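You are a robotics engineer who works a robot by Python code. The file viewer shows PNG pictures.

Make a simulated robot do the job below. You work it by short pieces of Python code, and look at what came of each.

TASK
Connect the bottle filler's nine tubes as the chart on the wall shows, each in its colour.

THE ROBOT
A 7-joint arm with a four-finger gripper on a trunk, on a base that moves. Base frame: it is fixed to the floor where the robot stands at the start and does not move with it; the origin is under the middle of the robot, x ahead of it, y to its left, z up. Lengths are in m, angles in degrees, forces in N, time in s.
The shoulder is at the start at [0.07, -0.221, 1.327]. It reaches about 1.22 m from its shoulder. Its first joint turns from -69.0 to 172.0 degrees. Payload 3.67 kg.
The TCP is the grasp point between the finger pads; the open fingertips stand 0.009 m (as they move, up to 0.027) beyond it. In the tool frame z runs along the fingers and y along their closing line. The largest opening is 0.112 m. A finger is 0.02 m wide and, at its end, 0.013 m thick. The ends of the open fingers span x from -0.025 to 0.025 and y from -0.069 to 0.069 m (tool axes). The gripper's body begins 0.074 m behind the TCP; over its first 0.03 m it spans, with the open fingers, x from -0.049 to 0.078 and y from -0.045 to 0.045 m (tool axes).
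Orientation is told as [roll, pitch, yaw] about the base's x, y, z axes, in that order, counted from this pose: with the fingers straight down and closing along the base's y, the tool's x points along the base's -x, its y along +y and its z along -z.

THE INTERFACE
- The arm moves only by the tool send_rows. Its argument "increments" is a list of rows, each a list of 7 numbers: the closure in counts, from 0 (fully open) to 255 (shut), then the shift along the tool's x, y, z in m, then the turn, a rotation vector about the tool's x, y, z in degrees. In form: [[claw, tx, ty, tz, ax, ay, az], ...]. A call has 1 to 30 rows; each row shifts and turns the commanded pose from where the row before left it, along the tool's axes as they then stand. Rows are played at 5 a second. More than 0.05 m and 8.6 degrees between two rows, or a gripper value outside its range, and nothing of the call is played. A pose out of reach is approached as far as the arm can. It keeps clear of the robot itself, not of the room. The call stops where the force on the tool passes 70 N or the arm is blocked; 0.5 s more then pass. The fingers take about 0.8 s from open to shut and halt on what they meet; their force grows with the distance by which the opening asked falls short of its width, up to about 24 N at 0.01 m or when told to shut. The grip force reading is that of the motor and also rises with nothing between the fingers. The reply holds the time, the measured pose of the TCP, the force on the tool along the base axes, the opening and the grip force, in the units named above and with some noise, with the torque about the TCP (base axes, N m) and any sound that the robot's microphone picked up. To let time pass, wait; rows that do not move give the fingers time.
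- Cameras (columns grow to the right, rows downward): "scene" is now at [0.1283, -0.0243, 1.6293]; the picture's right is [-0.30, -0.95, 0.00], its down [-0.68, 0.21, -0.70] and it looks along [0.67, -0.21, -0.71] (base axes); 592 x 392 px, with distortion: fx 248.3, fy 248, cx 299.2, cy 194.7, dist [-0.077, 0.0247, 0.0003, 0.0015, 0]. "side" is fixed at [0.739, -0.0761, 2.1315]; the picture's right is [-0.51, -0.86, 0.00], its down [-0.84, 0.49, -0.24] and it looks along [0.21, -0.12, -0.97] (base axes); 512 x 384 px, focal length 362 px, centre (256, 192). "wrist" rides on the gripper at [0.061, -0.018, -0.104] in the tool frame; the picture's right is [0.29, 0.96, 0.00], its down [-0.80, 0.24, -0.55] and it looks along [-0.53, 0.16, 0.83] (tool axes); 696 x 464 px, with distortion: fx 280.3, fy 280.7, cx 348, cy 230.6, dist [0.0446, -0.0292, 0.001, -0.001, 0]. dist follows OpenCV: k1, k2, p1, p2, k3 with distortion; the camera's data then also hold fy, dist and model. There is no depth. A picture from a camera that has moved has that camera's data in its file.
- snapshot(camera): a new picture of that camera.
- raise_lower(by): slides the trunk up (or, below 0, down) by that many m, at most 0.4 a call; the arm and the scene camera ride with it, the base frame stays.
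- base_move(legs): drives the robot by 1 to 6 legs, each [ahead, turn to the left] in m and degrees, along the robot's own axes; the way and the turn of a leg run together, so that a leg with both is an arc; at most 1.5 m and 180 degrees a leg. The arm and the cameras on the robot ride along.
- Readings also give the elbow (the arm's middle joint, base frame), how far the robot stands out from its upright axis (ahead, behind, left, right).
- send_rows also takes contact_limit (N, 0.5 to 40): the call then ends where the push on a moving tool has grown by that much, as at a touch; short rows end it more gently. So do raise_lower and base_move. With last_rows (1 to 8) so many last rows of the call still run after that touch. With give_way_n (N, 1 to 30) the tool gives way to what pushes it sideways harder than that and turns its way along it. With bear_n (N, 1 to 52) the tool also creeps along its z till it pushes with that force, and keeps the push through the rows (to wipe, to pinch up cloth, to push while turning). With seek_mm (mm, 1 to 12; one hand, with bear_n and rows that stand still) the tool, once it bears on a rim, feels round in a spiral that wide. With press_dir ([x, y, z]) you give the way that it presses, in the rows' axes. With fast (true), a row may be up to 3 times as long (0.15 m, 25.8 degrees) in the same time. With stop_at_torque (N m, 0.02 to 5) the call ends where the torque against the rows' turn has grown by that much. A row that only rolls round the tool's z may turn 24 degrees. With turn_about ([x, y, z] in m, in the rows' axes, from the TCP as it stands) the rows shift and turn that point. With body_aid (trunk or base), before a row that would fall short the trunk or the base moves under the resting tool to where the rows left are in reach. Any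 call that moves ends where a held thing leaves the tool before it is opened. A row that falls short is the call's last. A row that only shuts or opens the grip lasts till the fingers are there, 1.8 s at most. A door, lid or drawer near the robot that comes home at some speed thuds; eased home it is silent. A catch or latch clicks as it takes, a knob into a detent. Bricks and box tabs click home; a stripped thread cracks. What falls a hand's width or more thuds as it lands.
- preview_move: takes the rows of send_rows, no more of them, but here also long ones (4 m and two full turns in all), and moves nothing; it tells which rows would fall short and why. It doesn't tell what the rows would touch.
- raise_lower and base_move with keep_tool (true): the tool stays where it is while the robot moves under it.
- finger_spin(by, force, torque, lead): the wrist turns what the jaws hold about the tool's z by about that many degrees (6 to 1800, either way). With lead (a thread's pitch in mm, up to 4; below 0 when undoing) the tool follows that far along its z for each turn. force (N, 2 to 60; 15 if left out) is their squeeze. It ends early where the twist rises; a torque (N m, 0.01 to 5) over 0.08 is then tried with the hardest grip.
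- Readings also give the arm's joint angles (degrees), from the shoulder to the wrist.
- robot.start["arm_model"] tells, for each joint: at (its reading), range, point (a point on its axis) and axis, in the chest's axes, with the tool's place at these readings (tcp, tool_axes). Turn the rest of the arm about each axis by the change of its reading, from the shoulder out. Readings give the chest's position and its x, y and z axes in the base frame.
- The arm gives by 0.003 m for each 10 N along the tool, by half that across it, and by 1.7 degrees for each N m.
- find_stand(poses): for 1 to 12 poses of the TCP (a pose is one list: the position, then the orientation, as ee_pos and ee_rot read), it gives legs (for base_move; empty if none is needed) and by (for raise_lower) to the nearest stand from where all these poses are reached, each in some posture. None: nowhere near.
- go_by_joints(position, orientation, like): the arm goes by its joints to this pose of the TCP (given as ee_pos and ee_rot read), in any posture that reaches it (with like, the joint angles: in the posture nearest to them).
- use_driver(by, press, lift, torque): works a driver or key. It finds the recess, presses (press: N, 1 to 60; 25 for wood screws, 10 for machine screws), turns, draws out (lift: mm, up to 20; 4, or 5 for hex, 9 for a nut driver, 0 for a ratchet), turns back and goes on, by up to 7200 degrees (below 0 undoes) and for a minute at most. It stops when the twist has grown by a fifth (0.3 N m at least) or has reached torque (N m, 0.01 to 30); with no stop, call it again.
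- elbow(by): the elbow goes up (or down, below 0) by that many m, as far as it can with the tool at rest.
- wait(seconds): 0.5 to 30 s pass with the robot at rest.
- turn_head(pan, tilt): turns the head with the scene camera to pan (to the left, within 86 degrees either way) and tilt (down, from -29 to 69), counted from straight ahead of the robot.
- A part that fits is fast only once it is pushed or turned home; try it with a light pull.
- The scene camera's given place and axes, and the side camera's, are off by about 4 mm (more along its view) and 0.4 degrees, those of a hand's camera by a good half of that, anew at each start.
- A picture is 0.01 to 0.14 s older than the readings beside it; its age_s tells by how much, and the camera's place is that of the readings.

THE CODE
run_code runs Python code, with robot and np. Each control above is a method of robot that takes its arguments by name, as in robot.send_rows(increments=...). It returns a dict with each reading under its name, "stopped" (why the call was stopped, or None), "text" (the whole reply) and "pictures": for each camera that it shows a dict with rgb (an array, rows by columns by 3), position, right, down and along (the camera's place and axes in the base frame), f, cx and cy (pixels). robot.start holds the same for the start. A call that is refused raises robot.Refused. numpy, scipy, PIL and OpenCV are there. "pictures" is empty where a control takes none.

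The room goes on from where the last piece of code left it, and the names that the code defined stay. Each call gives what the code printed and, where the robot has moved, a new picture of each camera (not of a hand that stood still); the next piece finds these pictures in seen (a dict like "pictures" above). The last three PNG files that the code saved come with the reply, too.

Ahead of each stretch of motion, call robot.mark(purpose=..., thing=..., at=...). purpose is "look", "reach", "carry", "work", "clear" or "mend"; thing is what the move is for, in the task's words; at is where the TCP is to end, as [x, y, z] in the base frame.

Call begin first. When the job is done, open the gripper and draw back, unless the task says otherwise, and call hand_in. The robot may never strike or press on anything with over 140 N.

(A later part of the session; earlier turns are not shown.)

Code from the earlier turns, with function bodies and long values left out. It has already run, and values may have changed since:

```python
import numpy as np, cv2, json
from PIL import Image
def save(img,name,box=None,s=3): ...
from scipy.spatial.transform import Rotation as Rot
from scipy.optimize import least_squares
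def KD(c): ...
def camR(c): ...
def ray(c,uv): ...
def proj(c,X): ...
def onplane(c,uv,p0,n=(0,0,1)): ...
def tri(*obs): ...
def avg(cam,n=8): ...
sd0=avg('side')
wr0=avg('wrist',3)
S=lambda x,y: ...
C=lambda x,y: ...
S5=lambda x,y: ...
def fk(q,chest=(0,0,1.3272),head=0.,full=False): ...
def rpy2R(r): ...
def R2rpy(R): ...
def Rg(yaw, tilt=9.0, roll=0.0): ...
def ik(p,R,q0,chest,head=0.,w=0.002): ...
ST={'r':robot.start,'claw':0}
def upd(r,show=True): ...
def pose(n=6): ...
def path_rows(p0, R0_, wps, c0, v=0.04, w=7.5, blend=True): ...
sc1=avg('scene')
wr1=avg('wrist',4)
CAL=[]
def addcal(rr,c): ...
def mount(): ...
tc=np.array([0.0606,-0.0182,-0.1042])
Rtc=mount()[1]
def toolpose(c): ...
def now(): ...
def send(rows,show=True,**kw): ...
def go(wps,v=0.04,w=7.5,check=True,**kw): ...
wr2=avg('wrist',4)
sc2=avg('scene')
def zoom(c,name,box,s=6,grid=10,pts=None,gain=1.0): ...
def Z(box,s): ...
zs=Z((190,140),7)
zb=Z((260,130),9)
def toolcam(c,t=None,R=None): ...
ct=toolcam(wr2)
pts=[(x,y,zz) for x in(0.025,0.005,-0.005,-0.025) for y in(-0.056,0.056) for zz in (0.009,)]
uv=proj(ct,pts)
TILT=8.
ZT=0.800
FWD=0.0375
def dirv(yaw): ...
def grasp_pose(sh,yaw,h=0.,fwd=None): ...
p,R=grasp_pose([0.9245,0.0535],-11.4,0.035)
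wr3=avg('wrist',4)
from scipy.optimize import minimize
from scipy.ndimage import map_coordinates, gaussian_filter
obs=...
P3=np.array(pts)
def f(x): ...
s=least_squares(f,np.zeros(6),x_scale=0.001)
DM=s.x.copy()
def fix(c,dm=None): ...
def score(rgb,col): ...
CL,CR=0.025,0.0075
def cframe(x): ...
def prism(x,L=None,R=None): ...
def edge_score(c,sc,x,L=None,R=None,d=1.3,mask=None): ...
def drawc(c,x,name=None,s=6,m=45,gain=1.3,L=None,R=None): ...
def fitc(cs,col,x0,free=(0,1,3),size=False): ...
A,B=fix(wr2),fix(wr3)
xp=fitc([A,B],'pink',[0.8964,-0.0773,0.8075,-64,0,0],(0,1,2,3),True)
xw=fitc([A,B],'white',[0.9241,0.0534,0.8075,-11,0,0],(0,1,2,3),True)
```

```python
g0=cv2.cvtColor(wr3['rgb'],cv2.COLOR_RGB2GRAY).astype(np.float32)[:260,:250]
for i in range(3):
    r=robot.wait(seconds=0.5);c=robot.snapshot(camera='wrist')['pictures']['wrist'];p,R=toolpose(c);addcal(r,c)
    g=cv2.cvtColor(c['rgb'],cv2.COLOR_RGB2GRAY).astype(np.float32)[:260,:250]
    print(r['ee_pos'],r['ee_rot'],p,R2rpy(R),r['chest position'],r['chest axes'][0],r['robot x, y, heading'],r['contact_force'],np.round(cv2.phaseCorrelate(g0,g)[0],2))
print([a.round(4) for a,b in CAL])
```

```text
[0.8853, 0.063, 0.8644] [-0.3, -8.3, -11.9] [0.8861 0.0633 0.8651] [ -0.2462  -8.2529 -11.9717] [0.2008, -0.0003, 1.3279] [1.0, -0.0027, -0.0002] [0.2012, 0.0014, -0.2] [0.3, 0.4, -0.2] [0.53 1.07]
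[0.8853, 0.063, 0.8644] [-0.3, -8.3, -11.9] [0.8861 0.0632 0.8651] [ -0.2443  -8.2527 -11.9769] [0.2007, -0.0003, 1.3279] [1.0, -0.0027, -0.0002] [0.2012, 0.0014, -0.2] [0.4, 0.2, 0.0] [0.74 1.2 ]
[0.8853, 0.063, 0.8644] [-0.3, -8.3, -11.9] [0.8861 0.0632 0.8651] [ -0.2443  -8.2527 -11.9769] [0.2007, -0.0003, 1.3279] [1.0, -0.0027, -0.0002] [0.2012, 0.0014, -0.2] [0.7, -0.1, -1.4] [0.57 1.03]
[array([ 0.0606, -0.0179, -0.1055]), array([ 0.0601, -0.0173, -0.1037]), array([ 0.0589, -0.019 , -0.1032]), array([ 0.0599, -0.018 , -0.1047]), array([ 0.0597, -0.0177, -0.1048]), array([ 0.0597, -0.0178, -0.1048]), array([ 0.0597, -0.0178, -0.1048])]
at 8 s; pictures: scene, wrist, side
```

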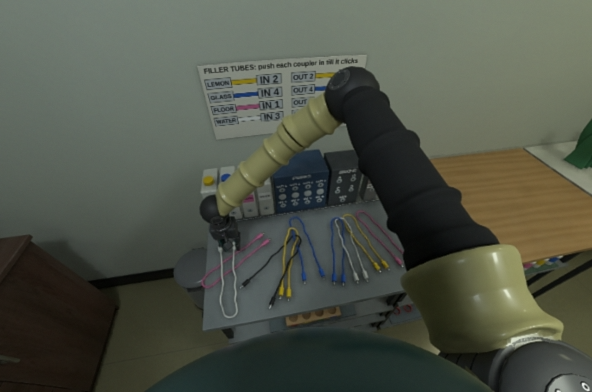

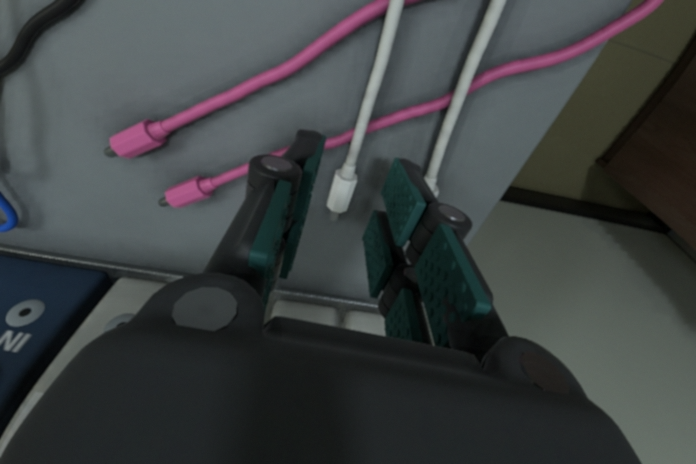

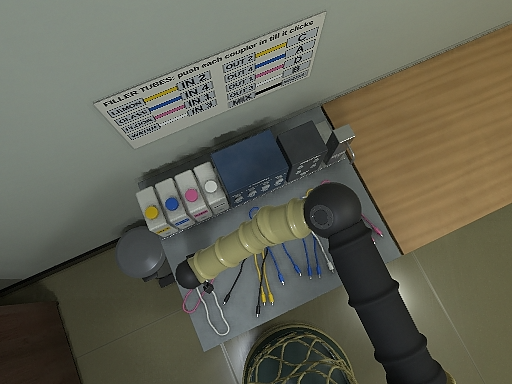

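```python
wr3=avg('wrist',4);B=fix(wr3)
CL,CR=0.026,0.0073
xw=fitc([B],'white',[0.9241,0.0534,0.806,-11,0,0],(0,1,3));print(xw)
xw2=fitc([B],'white',xw[0],(0,1,2,3));print(xw2)
xp=fitc([B],'pink',[0.8964,-0.0773,0.806,-64,0,0],(0,1,2,3));print(xp)
HIST=[]
def go(wps,v=0.04,w=7.5,check=True,settle=0,start=None,**kw):
    p0,Rc=start if start is not None else now()
    rows=path_rows(p0,Rc,wps,ST['claw'],v,w)
    rows+= [[rows[-1][0],0,0,0,0,0,0]]*settle
    if check and len(rows)<=30:
        t=robot.preview_move(increments=rows)['text']
        if not t.startswith('every row'): print('PREVIEW',t);raise RuntimeError(t)
    r=send(rows,**kw)
    p,R=now();print('  at',p,'err mm',((p-wps[-1][0])*1000).round(1),'deg',np.degrees(Rot.from_matrix(R@wps[-1][1].T).as_rotvec()).round(2))
    HIST.append((p0,Rc,wps[-1][0],wps[-1][1],p,R,r['ee_pos']))
    return r
p,R=grasp_pose(xw[0],xw[0][3],0.0);p2=p-[0,0,0.012]
r=go([(p+[0,0,0.015],R,178),(p2,R,178)],v=0.004,contact_limit=3)
wr4=avg('wrist',4)
zoom(wr4,'a.png',(200,80,500,340),4,gain=1.3)
```

```text
(array([  0.9227,   0.0567,   0.806 , -10.3798,   0.    ,   0.    ]), 0.026, 0.0073, np.float64(0.47182460707585067))
(array([  0.929 ,   0.0563,   0.7976, -10.7555,   0.    ,   0.    ]), 0.026, 0.0073, np.float64(0.5374001356302565))
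(array([  0.8965,  -0.0759,   0.8017, -64.8348,   0.    ,   0.    ]), 0.026, 0.0073, np.float64(0.5411038899124698))
pos [0.886  0.0626 0.8338] rot [0.2, -8.3, -10.3] F [-0.5, 0.7, 1.6] T [-0.03, -0.02, 0.04] w 0.033 0.0 q [98.9, 8.6, 45.4, 98.6, 82.7, 47.3, -77.2] stop stopped in row 11: the force on the tool changed by as much as was asked; the commanded pose now lies on the row's line, as far along as the tool got
  >> ["joints allow a turn about the tool's z of: [260.0, -90.0]", "stopped in row 11: the force on the tool changed by as much as was asked; the commanded pose now lies on the row's line, as far along as the tool got"]
  at [0.8851 0.0622 0.8327] err mm [-0.8 -1.2 14.5] deg [ 0.19 -0.35 -0.03]
at 11 s; pictures: scene, wrist, side, a.png
```

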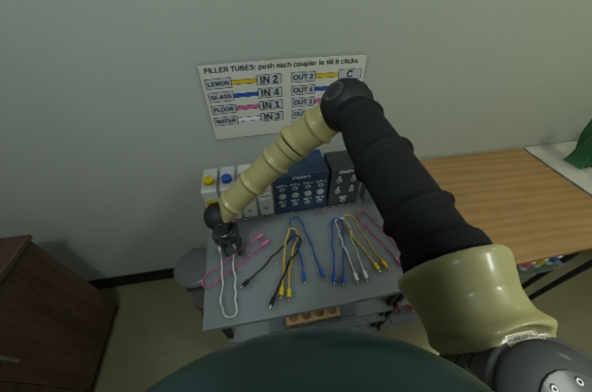

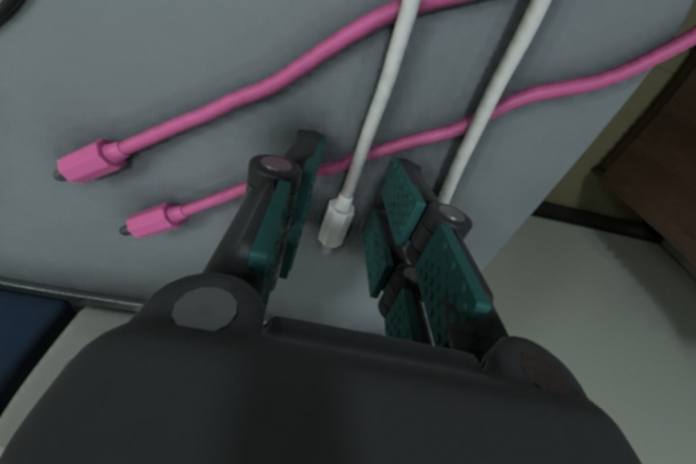

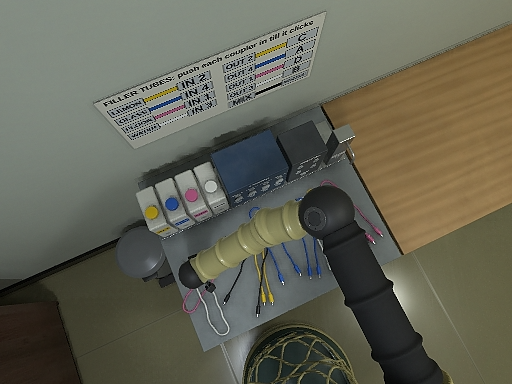

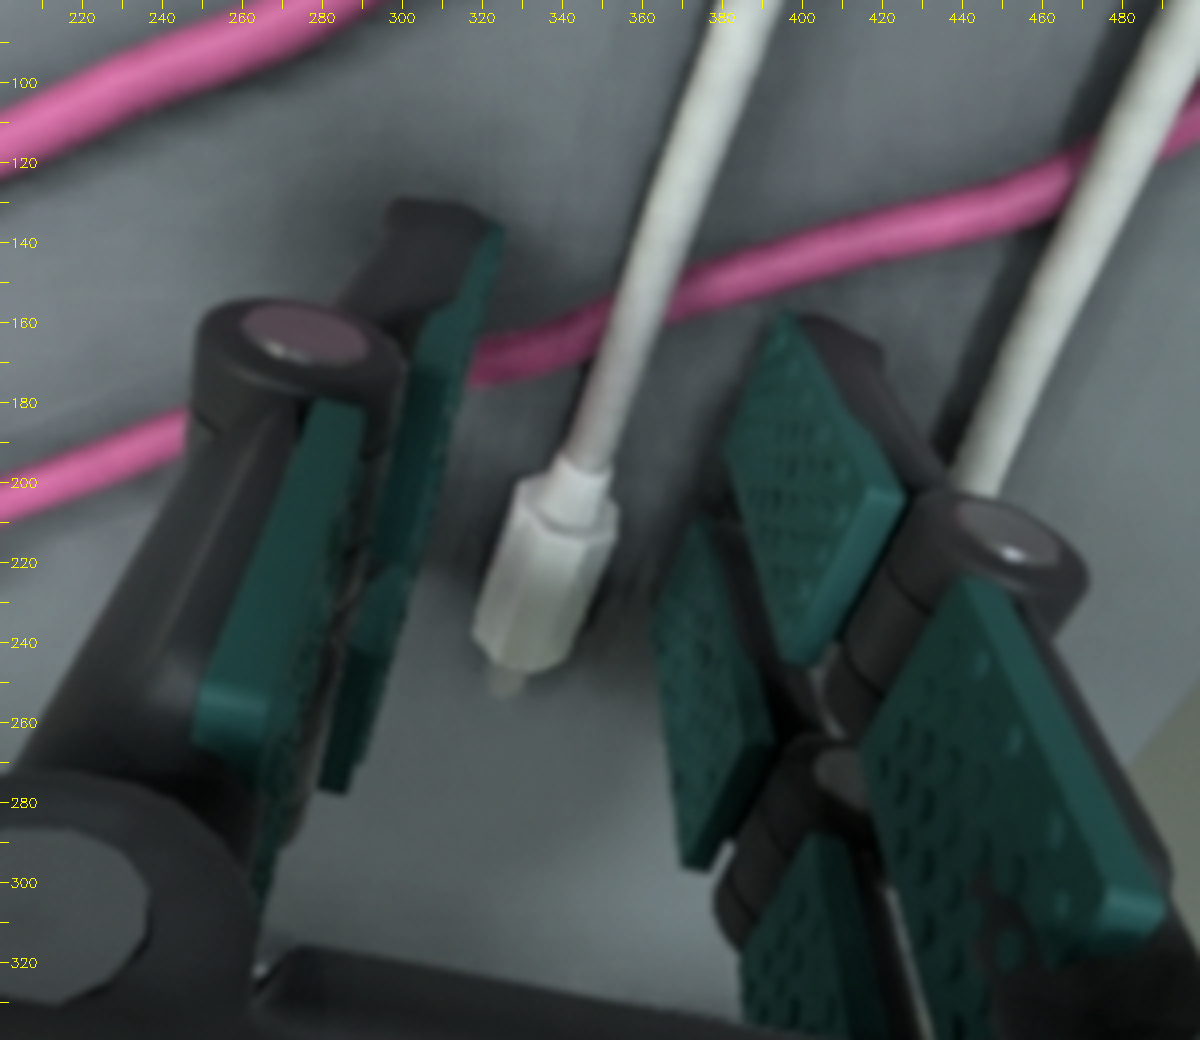

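```python
C4=fix(wr4)
xp=fitc([B,C4],'pink',[0.8964,-0.0773,0.803,-64,0,0],(0,1,2,3),True);print(xp)
xq=fitc([B,C4],'pink',[0.929,-0.053,0.803,-60,0,0],(0,1,2,3),True);print(xq)
xw=fitc([C4],'white',[0.925,0.056,0.803,-11,0,0],(0,1,2,3,5));print(xw)
Image.fromarray(np.vstack([np.hstack([drawc(c,x[0],L=x[1],R=x[2],s=5,m=50) for c in (B,C4)]) for x in (xp,xq,xw)])).save('a.png')
z=Z((200,80),4)
ct=toolcam(wr4,tc+DM[:3],Rtc@Rot.from_rotvec(DM[3:6]).as_matrix())
for n,p,xx in [('L rear',(502,226),0.025),('R rear',(783,311),0.025),('R rear2',(724,452),0.005),('R fr',(696,523),-0.005),('R fr2',(649,638),-0.025)]:
    print(n,onplane(ct,z(*p),np.array([xx,0,0]),(1,0,0)))
for p in [(0,500),(180,432),(480,365),(600,322),(750,272),(900,228),(1050,187),(1190,115)]: print('pink',onplane(C4,z(*p),0.801))
print(seen['wrist']['position'],wr4['position'])
```

```text
(array([  0.897 ,  -0.0776,   0.8006, -63.8258,   0.    ,   0.    ]), np.float64(0.025170249034687914), np.float64(0.007247487205382498), np.float64(0.42856898474352084))
(array([  0.9379,  -0.062 ,   0.7945, -62.5861,   0.    ,   0.    ]), np.float64(0.025284430167804708), np.float64(0.007373340476346334), np.float64(0.4752523324405925))
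(array([  0.9267,   0.0552,   0.8015, -11.0118,   0.    ,  47.1067]), 0.026, 0.0073, np.float64(0.37413738182694584))
L rear [ 0.025  -0.0173  0.0243]
R rear [0.025  0.0166 0.0248]
R rear2 [0.005 0.017 0.027]
R fr [-0.005   0.0166  0.0253]
R fr2 [-0.025   0.0168  0.0261]
pink [ 0.9118 -0.0193  0.801 ]
pink [0.8967 0.0076 0.801 ]
pink [0.8812 0.047  0.801 ]
pink [0.8733 0.0615 0.801 ]
pink [0.8647 0.0783 0.801 ]
pink [0.8574 0.0941 0.801 ]
pink [0.8509 0.109  0.801 ]
pink [0.8419 0.1205 0.801 ]
[0.8079 0.0575 0.927 ] [0.8079 0.0575 0.927 ]
at 11 s; pictures: a.png
```

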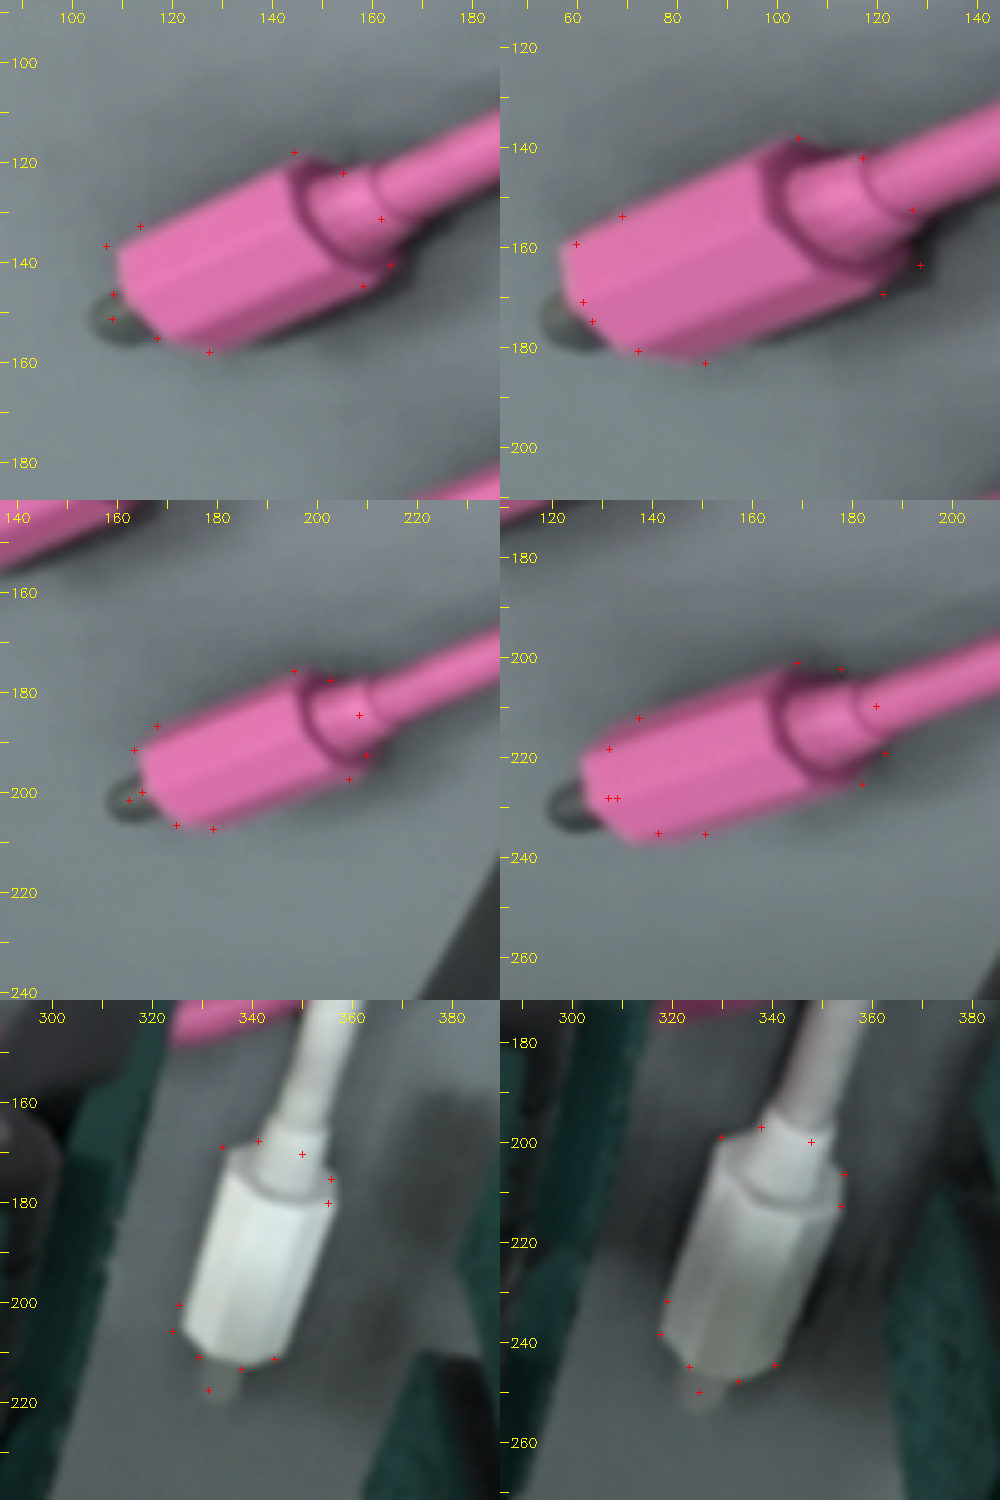

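```python
CL,CR=0.025,0.0070
robot.mark(purpose='mend',thing='white tube coupler, pink tube in the way',at=[0.886,0.063,0.829])
p0,R_=now();d=dirv(-10.5)
r=go([(p0+[0,0,0.004],R_,178),(p0+d*0.031+[0,0,0.004],R_,178),(p0+d*0.031-[0,0,0.011],R_,178)],v=0.005,contact_limit=3)
wr5=avg('wrist',4)
zoom(wr5,'a.png',(200,80,500,340),4,gain=1.3)
```

```text
pos [0.9134 0.0582 0.8367] rot [0.3, -8.2, -10.4] F [-0.7, 0.3, 0.2] T [-0.01, 0.01, 0.01] w 0.033 0.1 q [98.6, 9.0, 45.9, 95.3, 85.5, 47.4, -81.9] stop stopped in row 9: the force on the tool changed by as much as was asked; the commanded pose now lies on the row's line, as far along as the tool got
  >> ["joints allow a turn about the tool's z of: [260.0, -90.0]", "stopped in row 9: the force on the tool changed by as much as was asked; the commanded pose now lies on the row's line, as far along as the tool got"]
  at [0.9141 0.0572 0.8348] err mm [-1.4  0.6 13.1] deg [0.01 0.16 0.05]
at 13 s; pictures: scene, wrist, side, a.png
```

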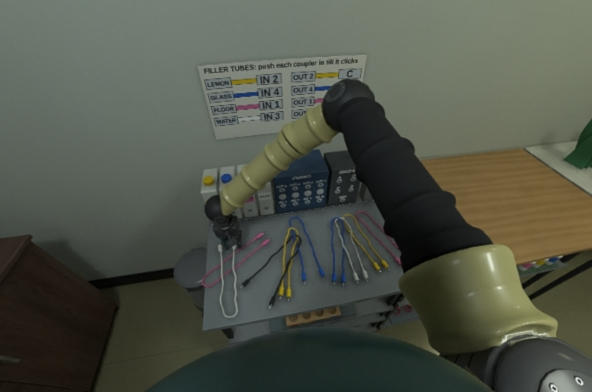

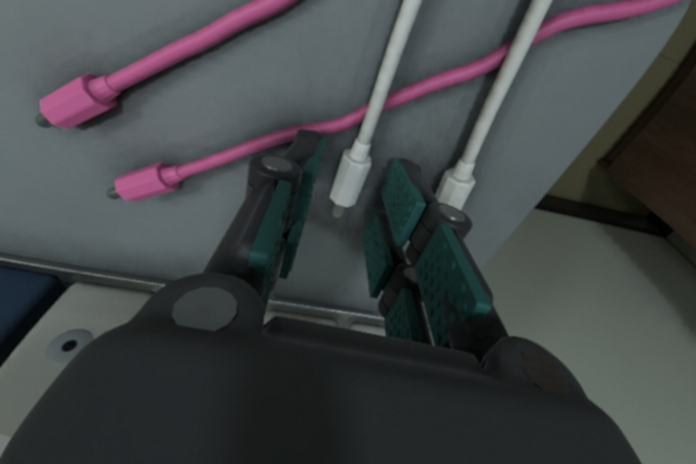

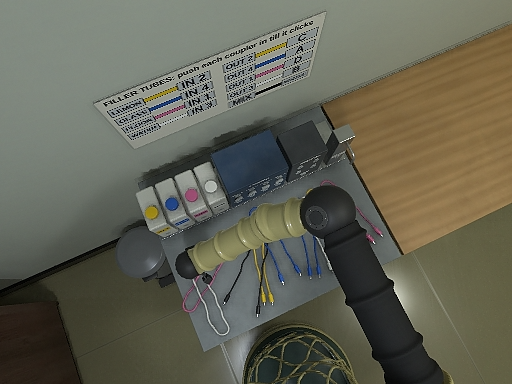

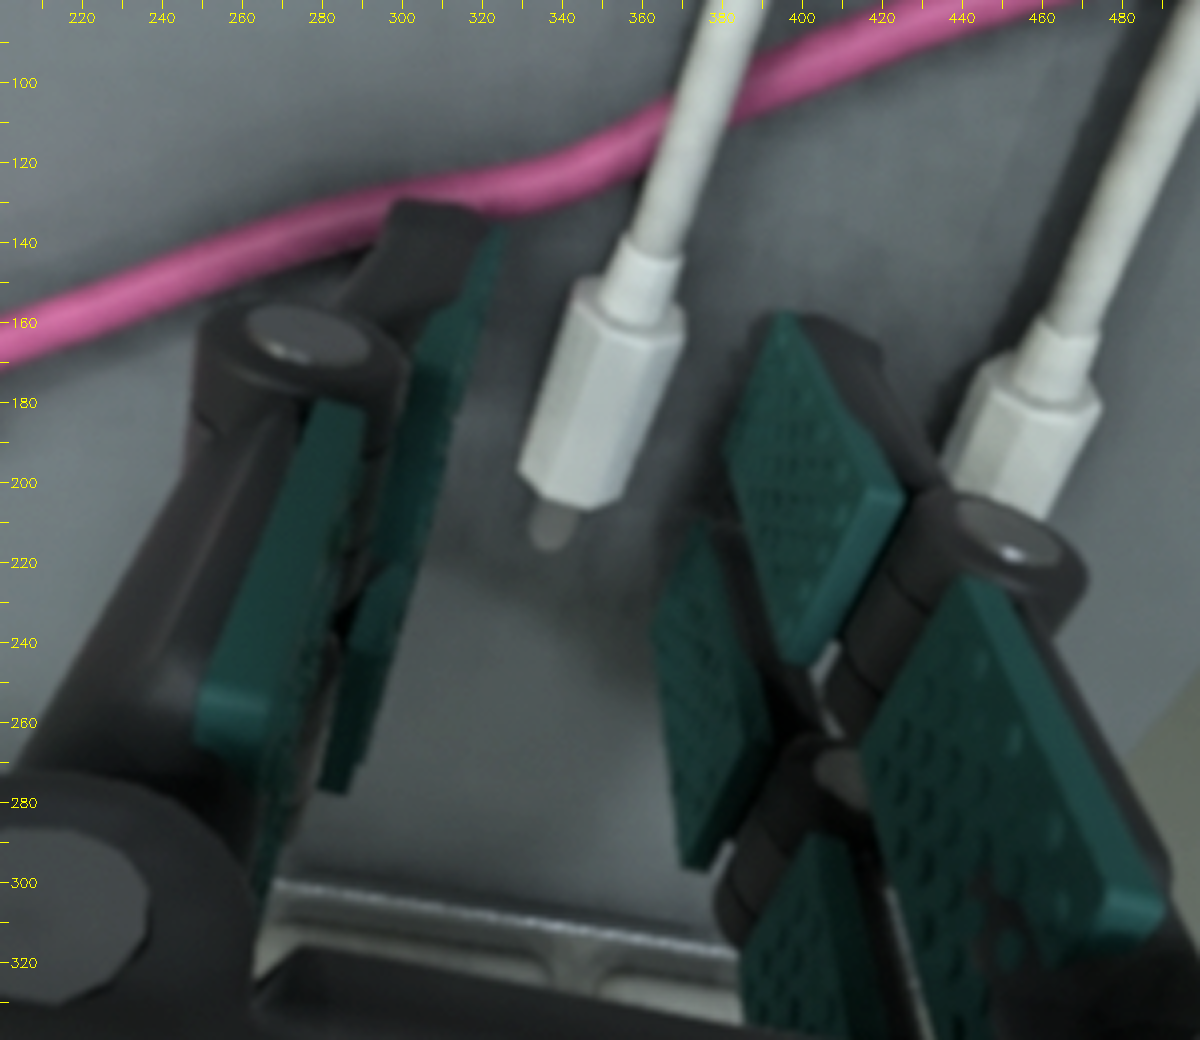

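```python
p0,R_=now()
r=go([(p0+d*0.006,R_,178),(p0+d*0.006-[0,0,0.014],R_,178)],v=0.002,contact_limit=5)
wr6=avg('wrist',4)
zoom(wr6,'a.png',(200,80,500,340),4,gain=1.3)
C6=fix(wr6);xw=fitc([C6],'white',[0.925,0.056,0.805,-11,0,0],(0,1,2,3,5));print(xw)
drawc(C6,xw[0],'b.png',s=8)
```

```text
pos [0.921  0.0576 0.8319] rot [0.2, -8.2, -10.4] F [0.1, 0.1, 1.6] T [-0.02, 0.0, -0.02] w 0.033 0.1 q [98.0, 8.9, 45.8, 94.0, 85.7, 47.2, -82.9] stop stopped in row 10: the force on the tool changed by as much as was asked; the commanded pose now lies on the row's line, as far along as the tool got
  >> ["joints allow a turn about the tool's z of: [260.0, -80.0]", "stopped in row 10: the force on the tool changed by as much as was asked; the commanded pose now lies on the row's line, as far along as the tool got"]
  at [0.9201 0.057  0.8297] err mm [0.1 0.9 8.8] deg [ 0.04 -0.1  -0.11]
(array([  0.9224,   0.0561,   0.8054, -10.9215,   0.    ,   4.0981]), 0.025, 0.007, np.float64(0.508177906980304))
at 16 s; pictures: scene, wrist, side, a.png, b.png
```

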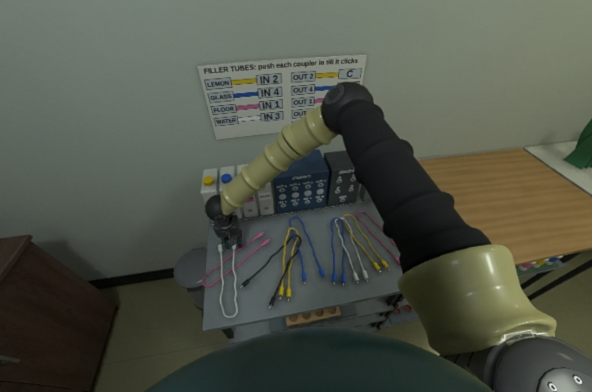

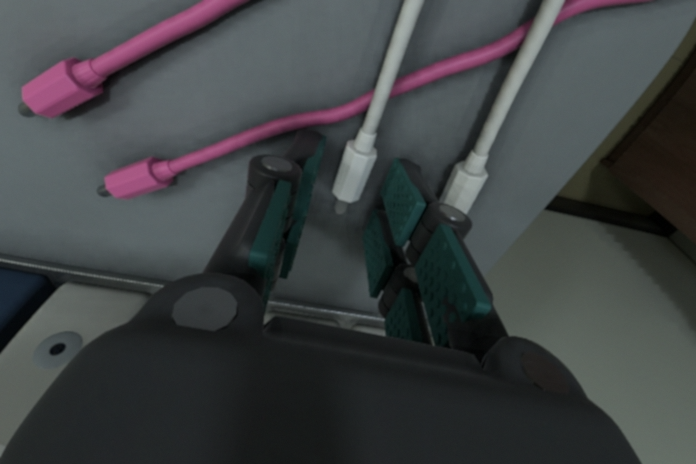

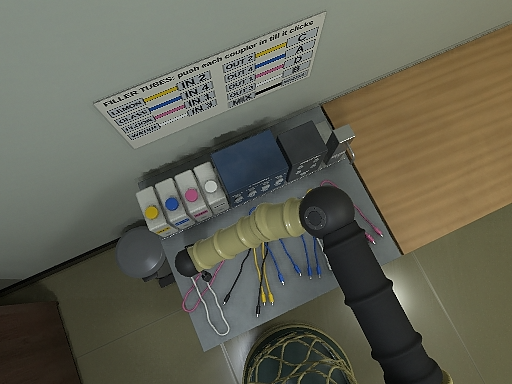

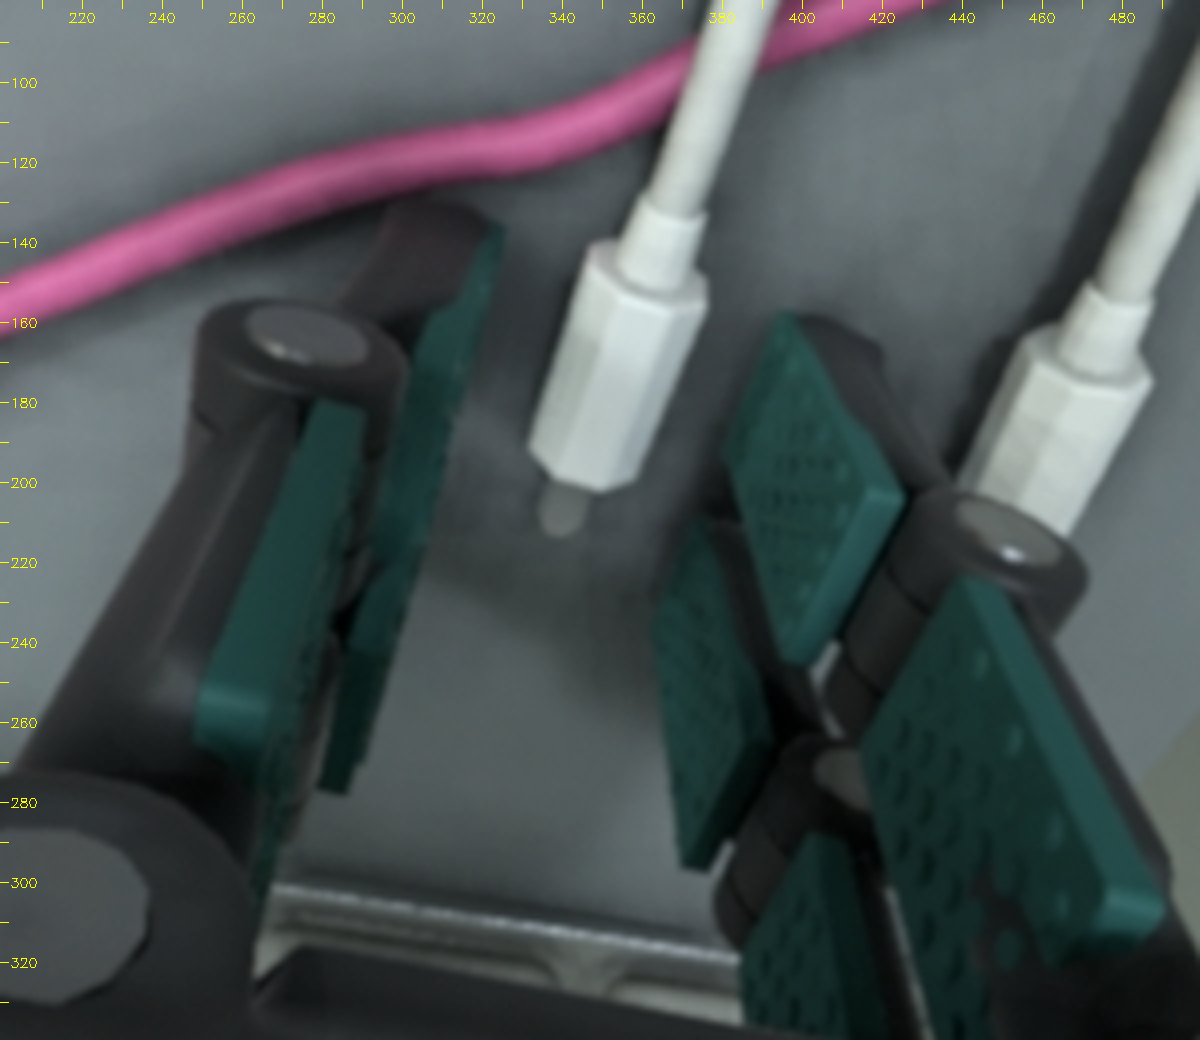

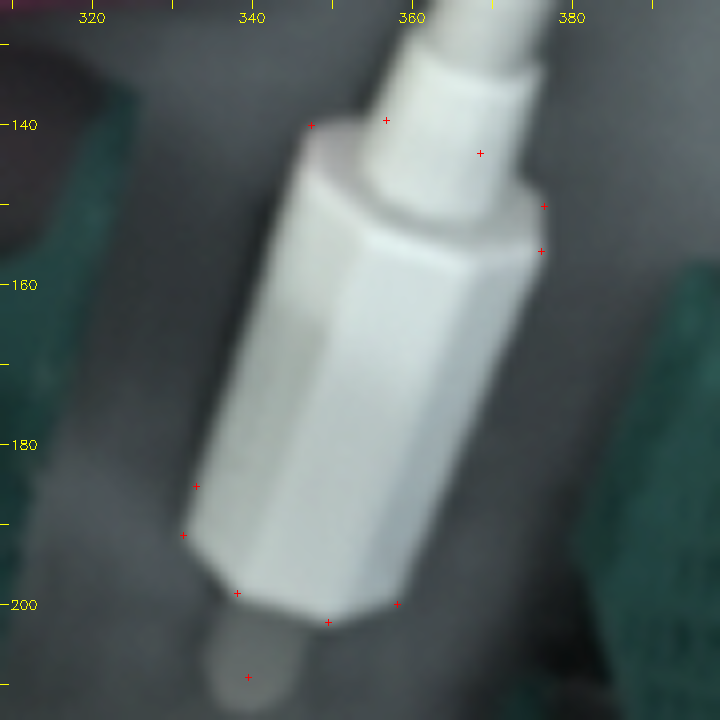

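```python
robot.mark(purpose='reach',thing='white tube coupler',at=[0.886,0.063,0.830])
p0,R_=now()
p,R=grasp_pose(xw[0],xw[0][3],fwd=0.038);p[2]=p0[2]+0.0004
r=go([(p,R,178)],v=0.008,settle=1)
r=send([[255,0,0,0,0,0,0],[255,0,0,0,0,0,0]])
wr7=avg('wrist',4)
zoom(wr7,'a.png',(250,110,450,340),5,gain=1.6)
```

```text
pos [0.8861 0.0628 0.8318] rot [-0.3, -7.8, -10.2] F [0.8, 0.5, -0.3] T [0.05, 0.02, 0.0] w 0.033 0.1 q [98.8, 8.4, 45.3, 98.3, 83.6, 47.4, -78.0] stop None
  >> ["joints allow a turn about the tool's z of: [260.0, -90.0]"]
  at [0.8837 0.0628 0.8309] err mm [-1.4 -0.5  0.8] deg [-0.03  0.18  0.56]
pos [0.8846 0.0638 0.8312] rot [-0.2, -7.7, -10.7] F [0.6, 0.0, 0.9] T [-0.01, -0.04, 0.0] w 0.0141 23.9 q [98.8, 8.3, 45.4, 98.1, 83.8, 47.5, -77.8] stop None
  >> ['mean force: [0.11, 0.14, 0.26]', "joints allow a turn about the tool's z of: [260.0, -90.0]"]
at 18 s; pictures: scene, wrist, side, a.png
```

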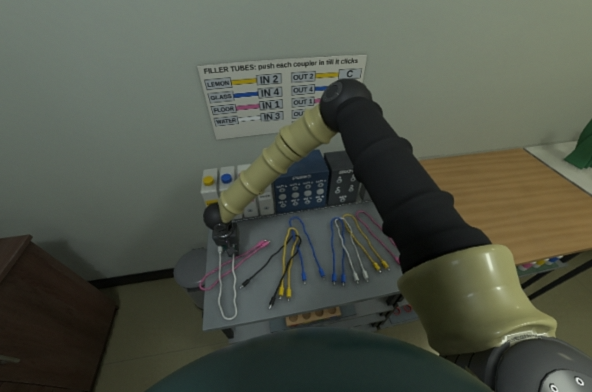

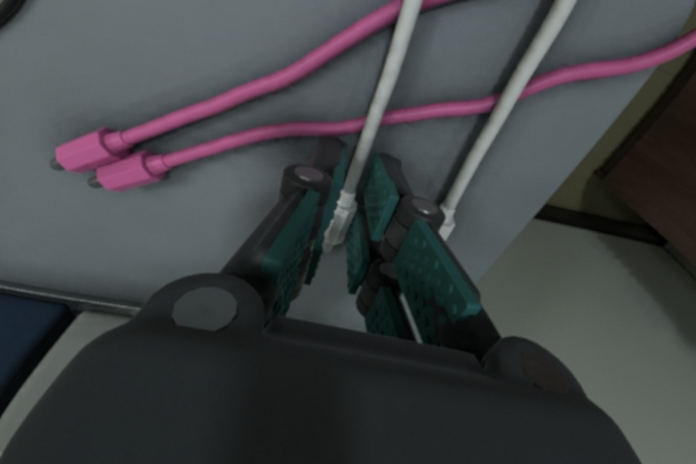

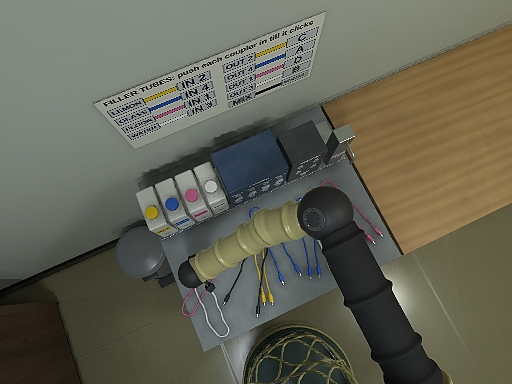

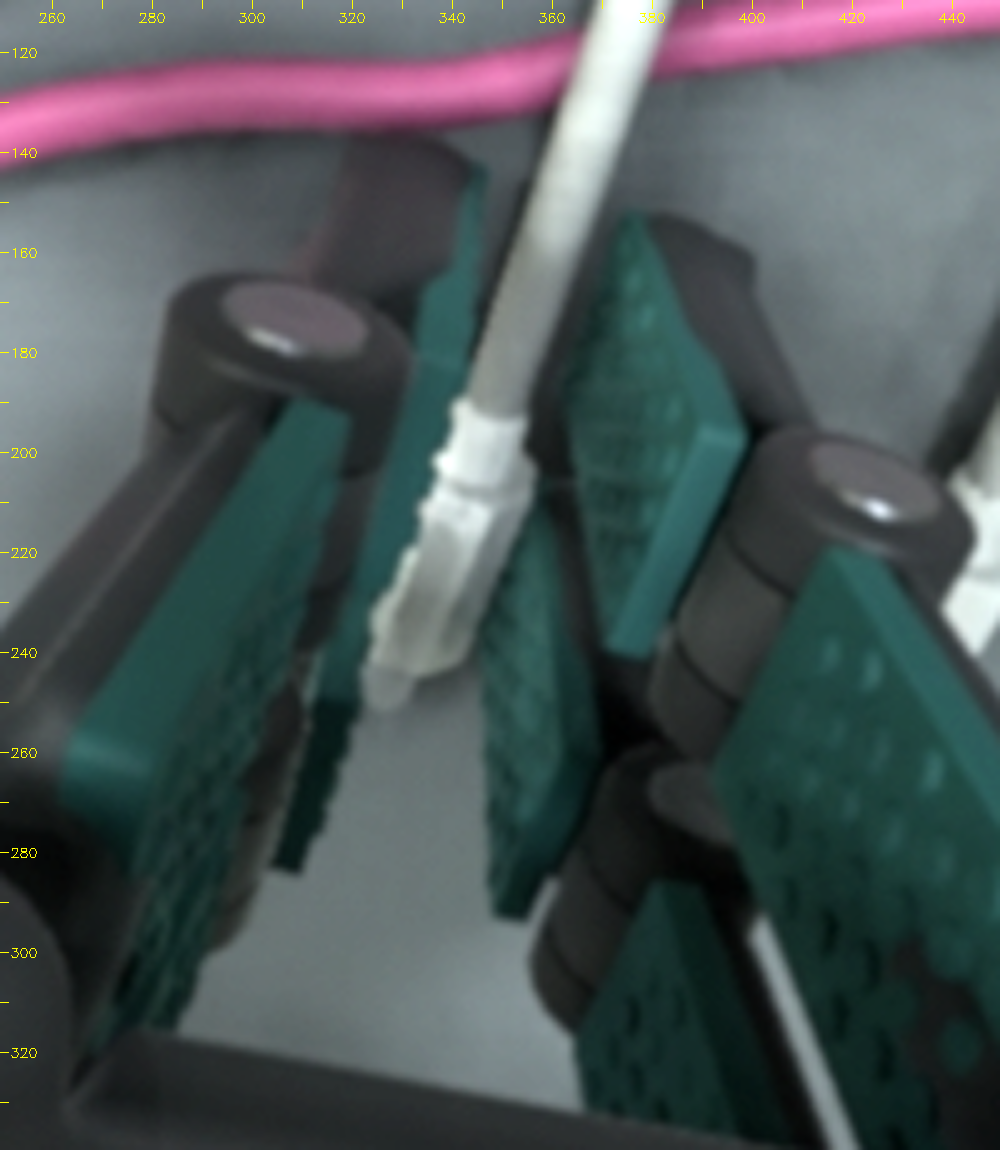

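```python
def ridge(c,a,b,hw=4,n=40):
    g=gaussian_filter(c['rgb'].astype(float).mean(2),0.8);a=np.array(a,float);b=np.array(b,float);out=[]
    for t in np.linspace(0,1,n):
        p=a+t*(b-a);ys=p[1]+np.linspace(-hw,hw,81);v=map_coordinates(g,[ys,np.full(81,p[0])],order=3);out.append((p[0],ys[v.argmax()]))
    return out
for nm,c,a,b in [('wr2',A,(222,211),(378,255)),('side',sd0,S5(220,690),S5(1125,290)),('sc',sc1,zs(140,594),zs(1250,432)),('wr6',C6,(2,260),(160,285))]:
    X=np.array([onplane(c,p,0.806) for p in ridge(c,a,b,2.5)]);k=np.polyfit(X[:,1],X[:,0],1);print(nm,np.degrees(np.arctan(k[0])),k,np.std(X[:,0]-np.polyval(k,X[:,1])),X[0],X[-1])
def hole(c,uv,r=5):
    g=gaussian_filter(c['rgb'].astype(float).mean(2),0.5);u=np.array(uv,float)
    for it in range(3):
        x0,y0=int(round(u[0])),int(round(u[1]));yy,xx=np.mgrid[y0-r:y0+r+1,x0-r:x0+r+1];P_=g[y0-r:y0+r+1,x0-r:x0+r+1]
        m=(xx-u[0])**2+(yy-u[1])**2<=r*r;lo=P_[m].min();hi=np.percentile(P_[m],75)
        w=np.clip((lo+0.6*(hi-lo))-P_,0,None)*m;u=np.array([(w*xx).sum(),(w*yy).sum()])/w.sum()
    return u
zoom(wr2,'a.png',(0,170,400,330),4,gain=1.4)
C5=fix(wr5)
o=[(C6,hole(C6,(58,349),10)),(C5,hole(C5,(69,346),10))];print(o[0][1],o[1][1])
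print('water',tri(*o,(sc1,zs(535,477))),tri(o[0],(sc1,zs(535,477))))
print('IN1',tri((B,hole(B,(24,311),8)),(wr0,Z((0,100),4)(301,830))),tri((B,hole(B,(24,311),8)),(sc1,zs(651,456))))
```

```text
wr2 6.228463082402671 [0.1091 1.0284] 0.00024231877487969212 [ 1.0212 -0.0655  0.806 ] [1.0437 0.134  0.806 ]
side 6.858381834437754 [0.1203 1.038 ] 0.005178302824619398 [1.0558 0.1309 0.806 ] [ 0.9681 -0.6087  0.806 ]
sc 8.578871591240393 [0.1509 1.0315] 0.010456720881502398 [1.0322 0.146  0.806 ] [ 0.9525 -0.5453  0.806 ]
wr6 6.674093736482653 [0.117  1.0235] 9.828975689244653e-05 [ 1.0045 -0.1636  0.806 ] [ 1.0162 -0.0639  0.806 ]
[ 57.1435 348.7632] [ 69.0493 345.3022]
water (array([ 1.0218, -0.099 ,  0.8528]), [0.0016, 0.0012, 0.0027]) (array([ 1.022 , -0.0987,  0.8533]), [0.0021, 0.0021])
IN1 (array([ 1.0264, -0.1832,  0.8453]), [0.0001, 0.0001]) (array([ 1.0167, -0.1688,  0.8532]), [0.0029, 0.0029])
at 18 s; pictures: a.png
```

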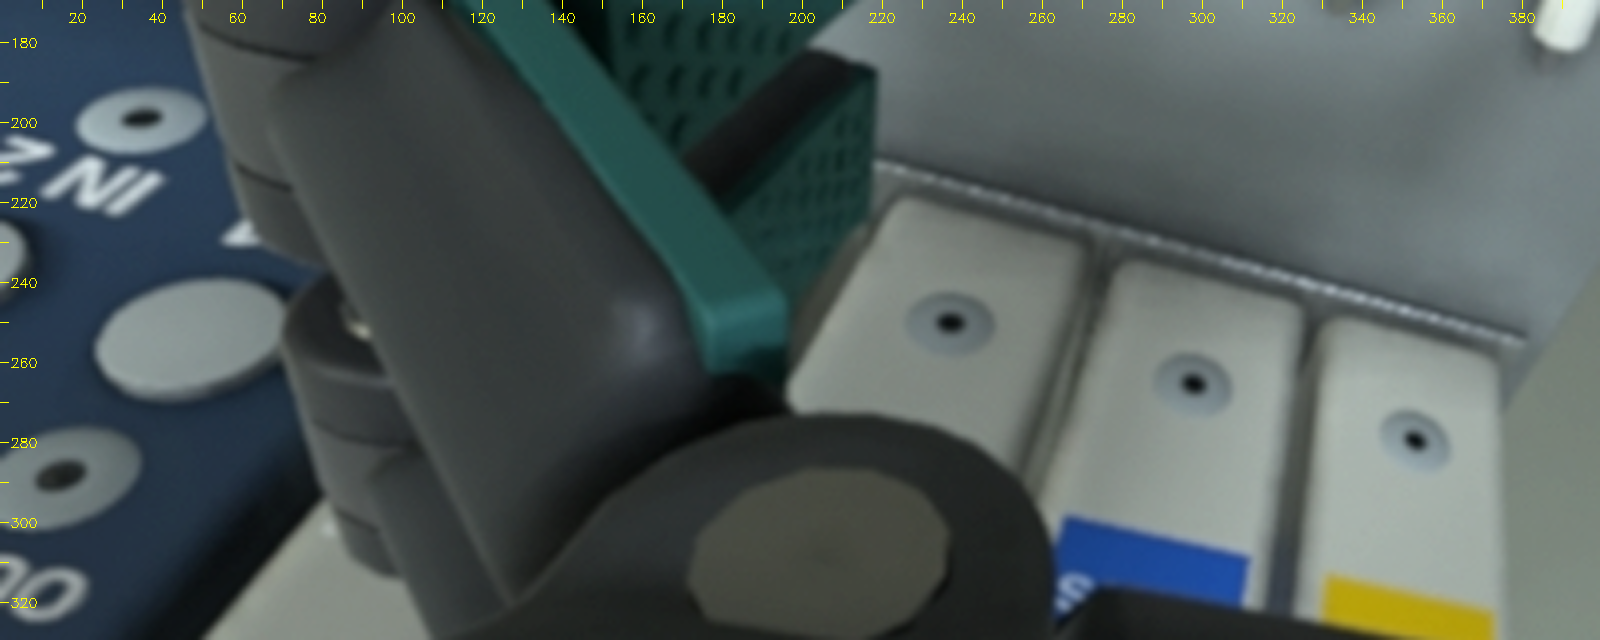

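```python
PY=-6.6;U=dirv(PY);V=np.array([-U[1],U[0],0]);UP=np.array([0,0,1.])
PX=1.032
def panel(y,z): return np.array([PX+y*np.tan(np.radians(-PY)),y,z])
SOCK={}
for n,uv in {'LEMON':zs(186,525),'GLASS':zs(304,510),'FLOOR':zs(421,492),'WATER':zs(535,477),'IN1':zs(651,456),'IN2':zs(738,445),'IN3':zs(822,430),'IN4':zs(906,421),
 'OUT1':zs(645,350),'OUT2':zs(737,338),'OUT3':zs(827,325),'OUT4':zs(915,314),'A':zs(1046,287),'B':zs(1144,272),'C':zs(1034,359),'D':zs(1130,344),'MIX':zs(1070,418)}.items():
    SOCK[n]=onplane(sc1,uv,panel(0,0),U)
SOCK['NOZZLE']=onplane(sc2,zb(1010,535),panel(0,0),U)
for n in SOCK: print(n,SOCK[n])
RL=Rg(0,TILT)
TIP=RL.T@np.array([0.052,0,-0.024]);print(TIP,proj(ct,TIP))
def ins_pose(s,gap,roll=0.,tip=None,tilt=TILT):
    R=Rg(PY,tilt,roll);return s-U*gap-R@(TIP if tip is None else tip),R
s=panel(-0.273,0.855)
p,R=ins_pose(s,0.025)
robot.mark(purpose='carry',thing='white tube coupler to IN 3',at=[float(a) for a in ins_pose(s,-0.014)[0]])
p0,R_=now()
r=go([(p0+[0,0,0.05],R_,255),(np.array([0.885,-0.04,0.96]),Rg(-8,TILT),255),(np.array([0.885,-0.19,0.95]),R,255),(p-U*0.015+UP*0.01,R,255),(p,R,255)],v=0.03,settle=2)
wr8=avg('wrist',4)
zoom(wr8,'a.png',(250,110,450,340),5,gain=1.6)
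```

```text
LEMON [1.0442 0.1054 0.8581]
GLASS [1.0364 0.0377 0.8569]
FLOOR [ 1.0285 -0.0305  0.8583]
WATER [ 1.0207 -0.0973  0.8575]
IN1 [ 1.0127 -0.1664  0.8617]
IN2 [ 1.0067 -0.2187  0.8607]
IN3 [ 1.0008 -0.2697  0.8636]
IN4 [ 0.9948 -0.3215  0.8611]
OUT1 [ 1.0126 -0.1673  0.9499]
OUT2 [ 1.0066 -0.2191  0.9498]
OUT3 [ 1.0007 -0.2705  0.9507]
OUT4 [ 0.9948 -0.3215  0.9502]
A [ 0.9859 -0.398   0.958 ]
B [ 0.9792 -0.4566  0.9598]
C [ 0.986  -0.3974  0.8999]
D [ 0.9791 -0.4571  0.9016]
MIX [ 0.9826 -0.4272  0.8426]
NOZZLE [ 0.9677 -0.5555  0.8822]
[-0.0482  0.      0.031 ] [323.9263 257.4091]
pos [ 0.9252 -0.2643  0.8786] rot [0.0, -7.9, -6.3] F [0.4, 0.3, 0.0] T [-0.05, 0.01, 0.01] w 0.0141 24.2 q [108.6, 38.4, 35.3, 105.3, 84.9, 42.5, -108.7] stop None
  >> ['mean force: [0.32, 0.3, -0.19]', "joints allow a turn about the tool's z of: [280.0, -60.0]"]
  at [ 0.925  -0.2637  0.8773] err mm [ 1.1  0.4 -1.7] deg [0.07 0.02 0.17]
at 22 s; pictures: scene, wrist, side, a.png
```

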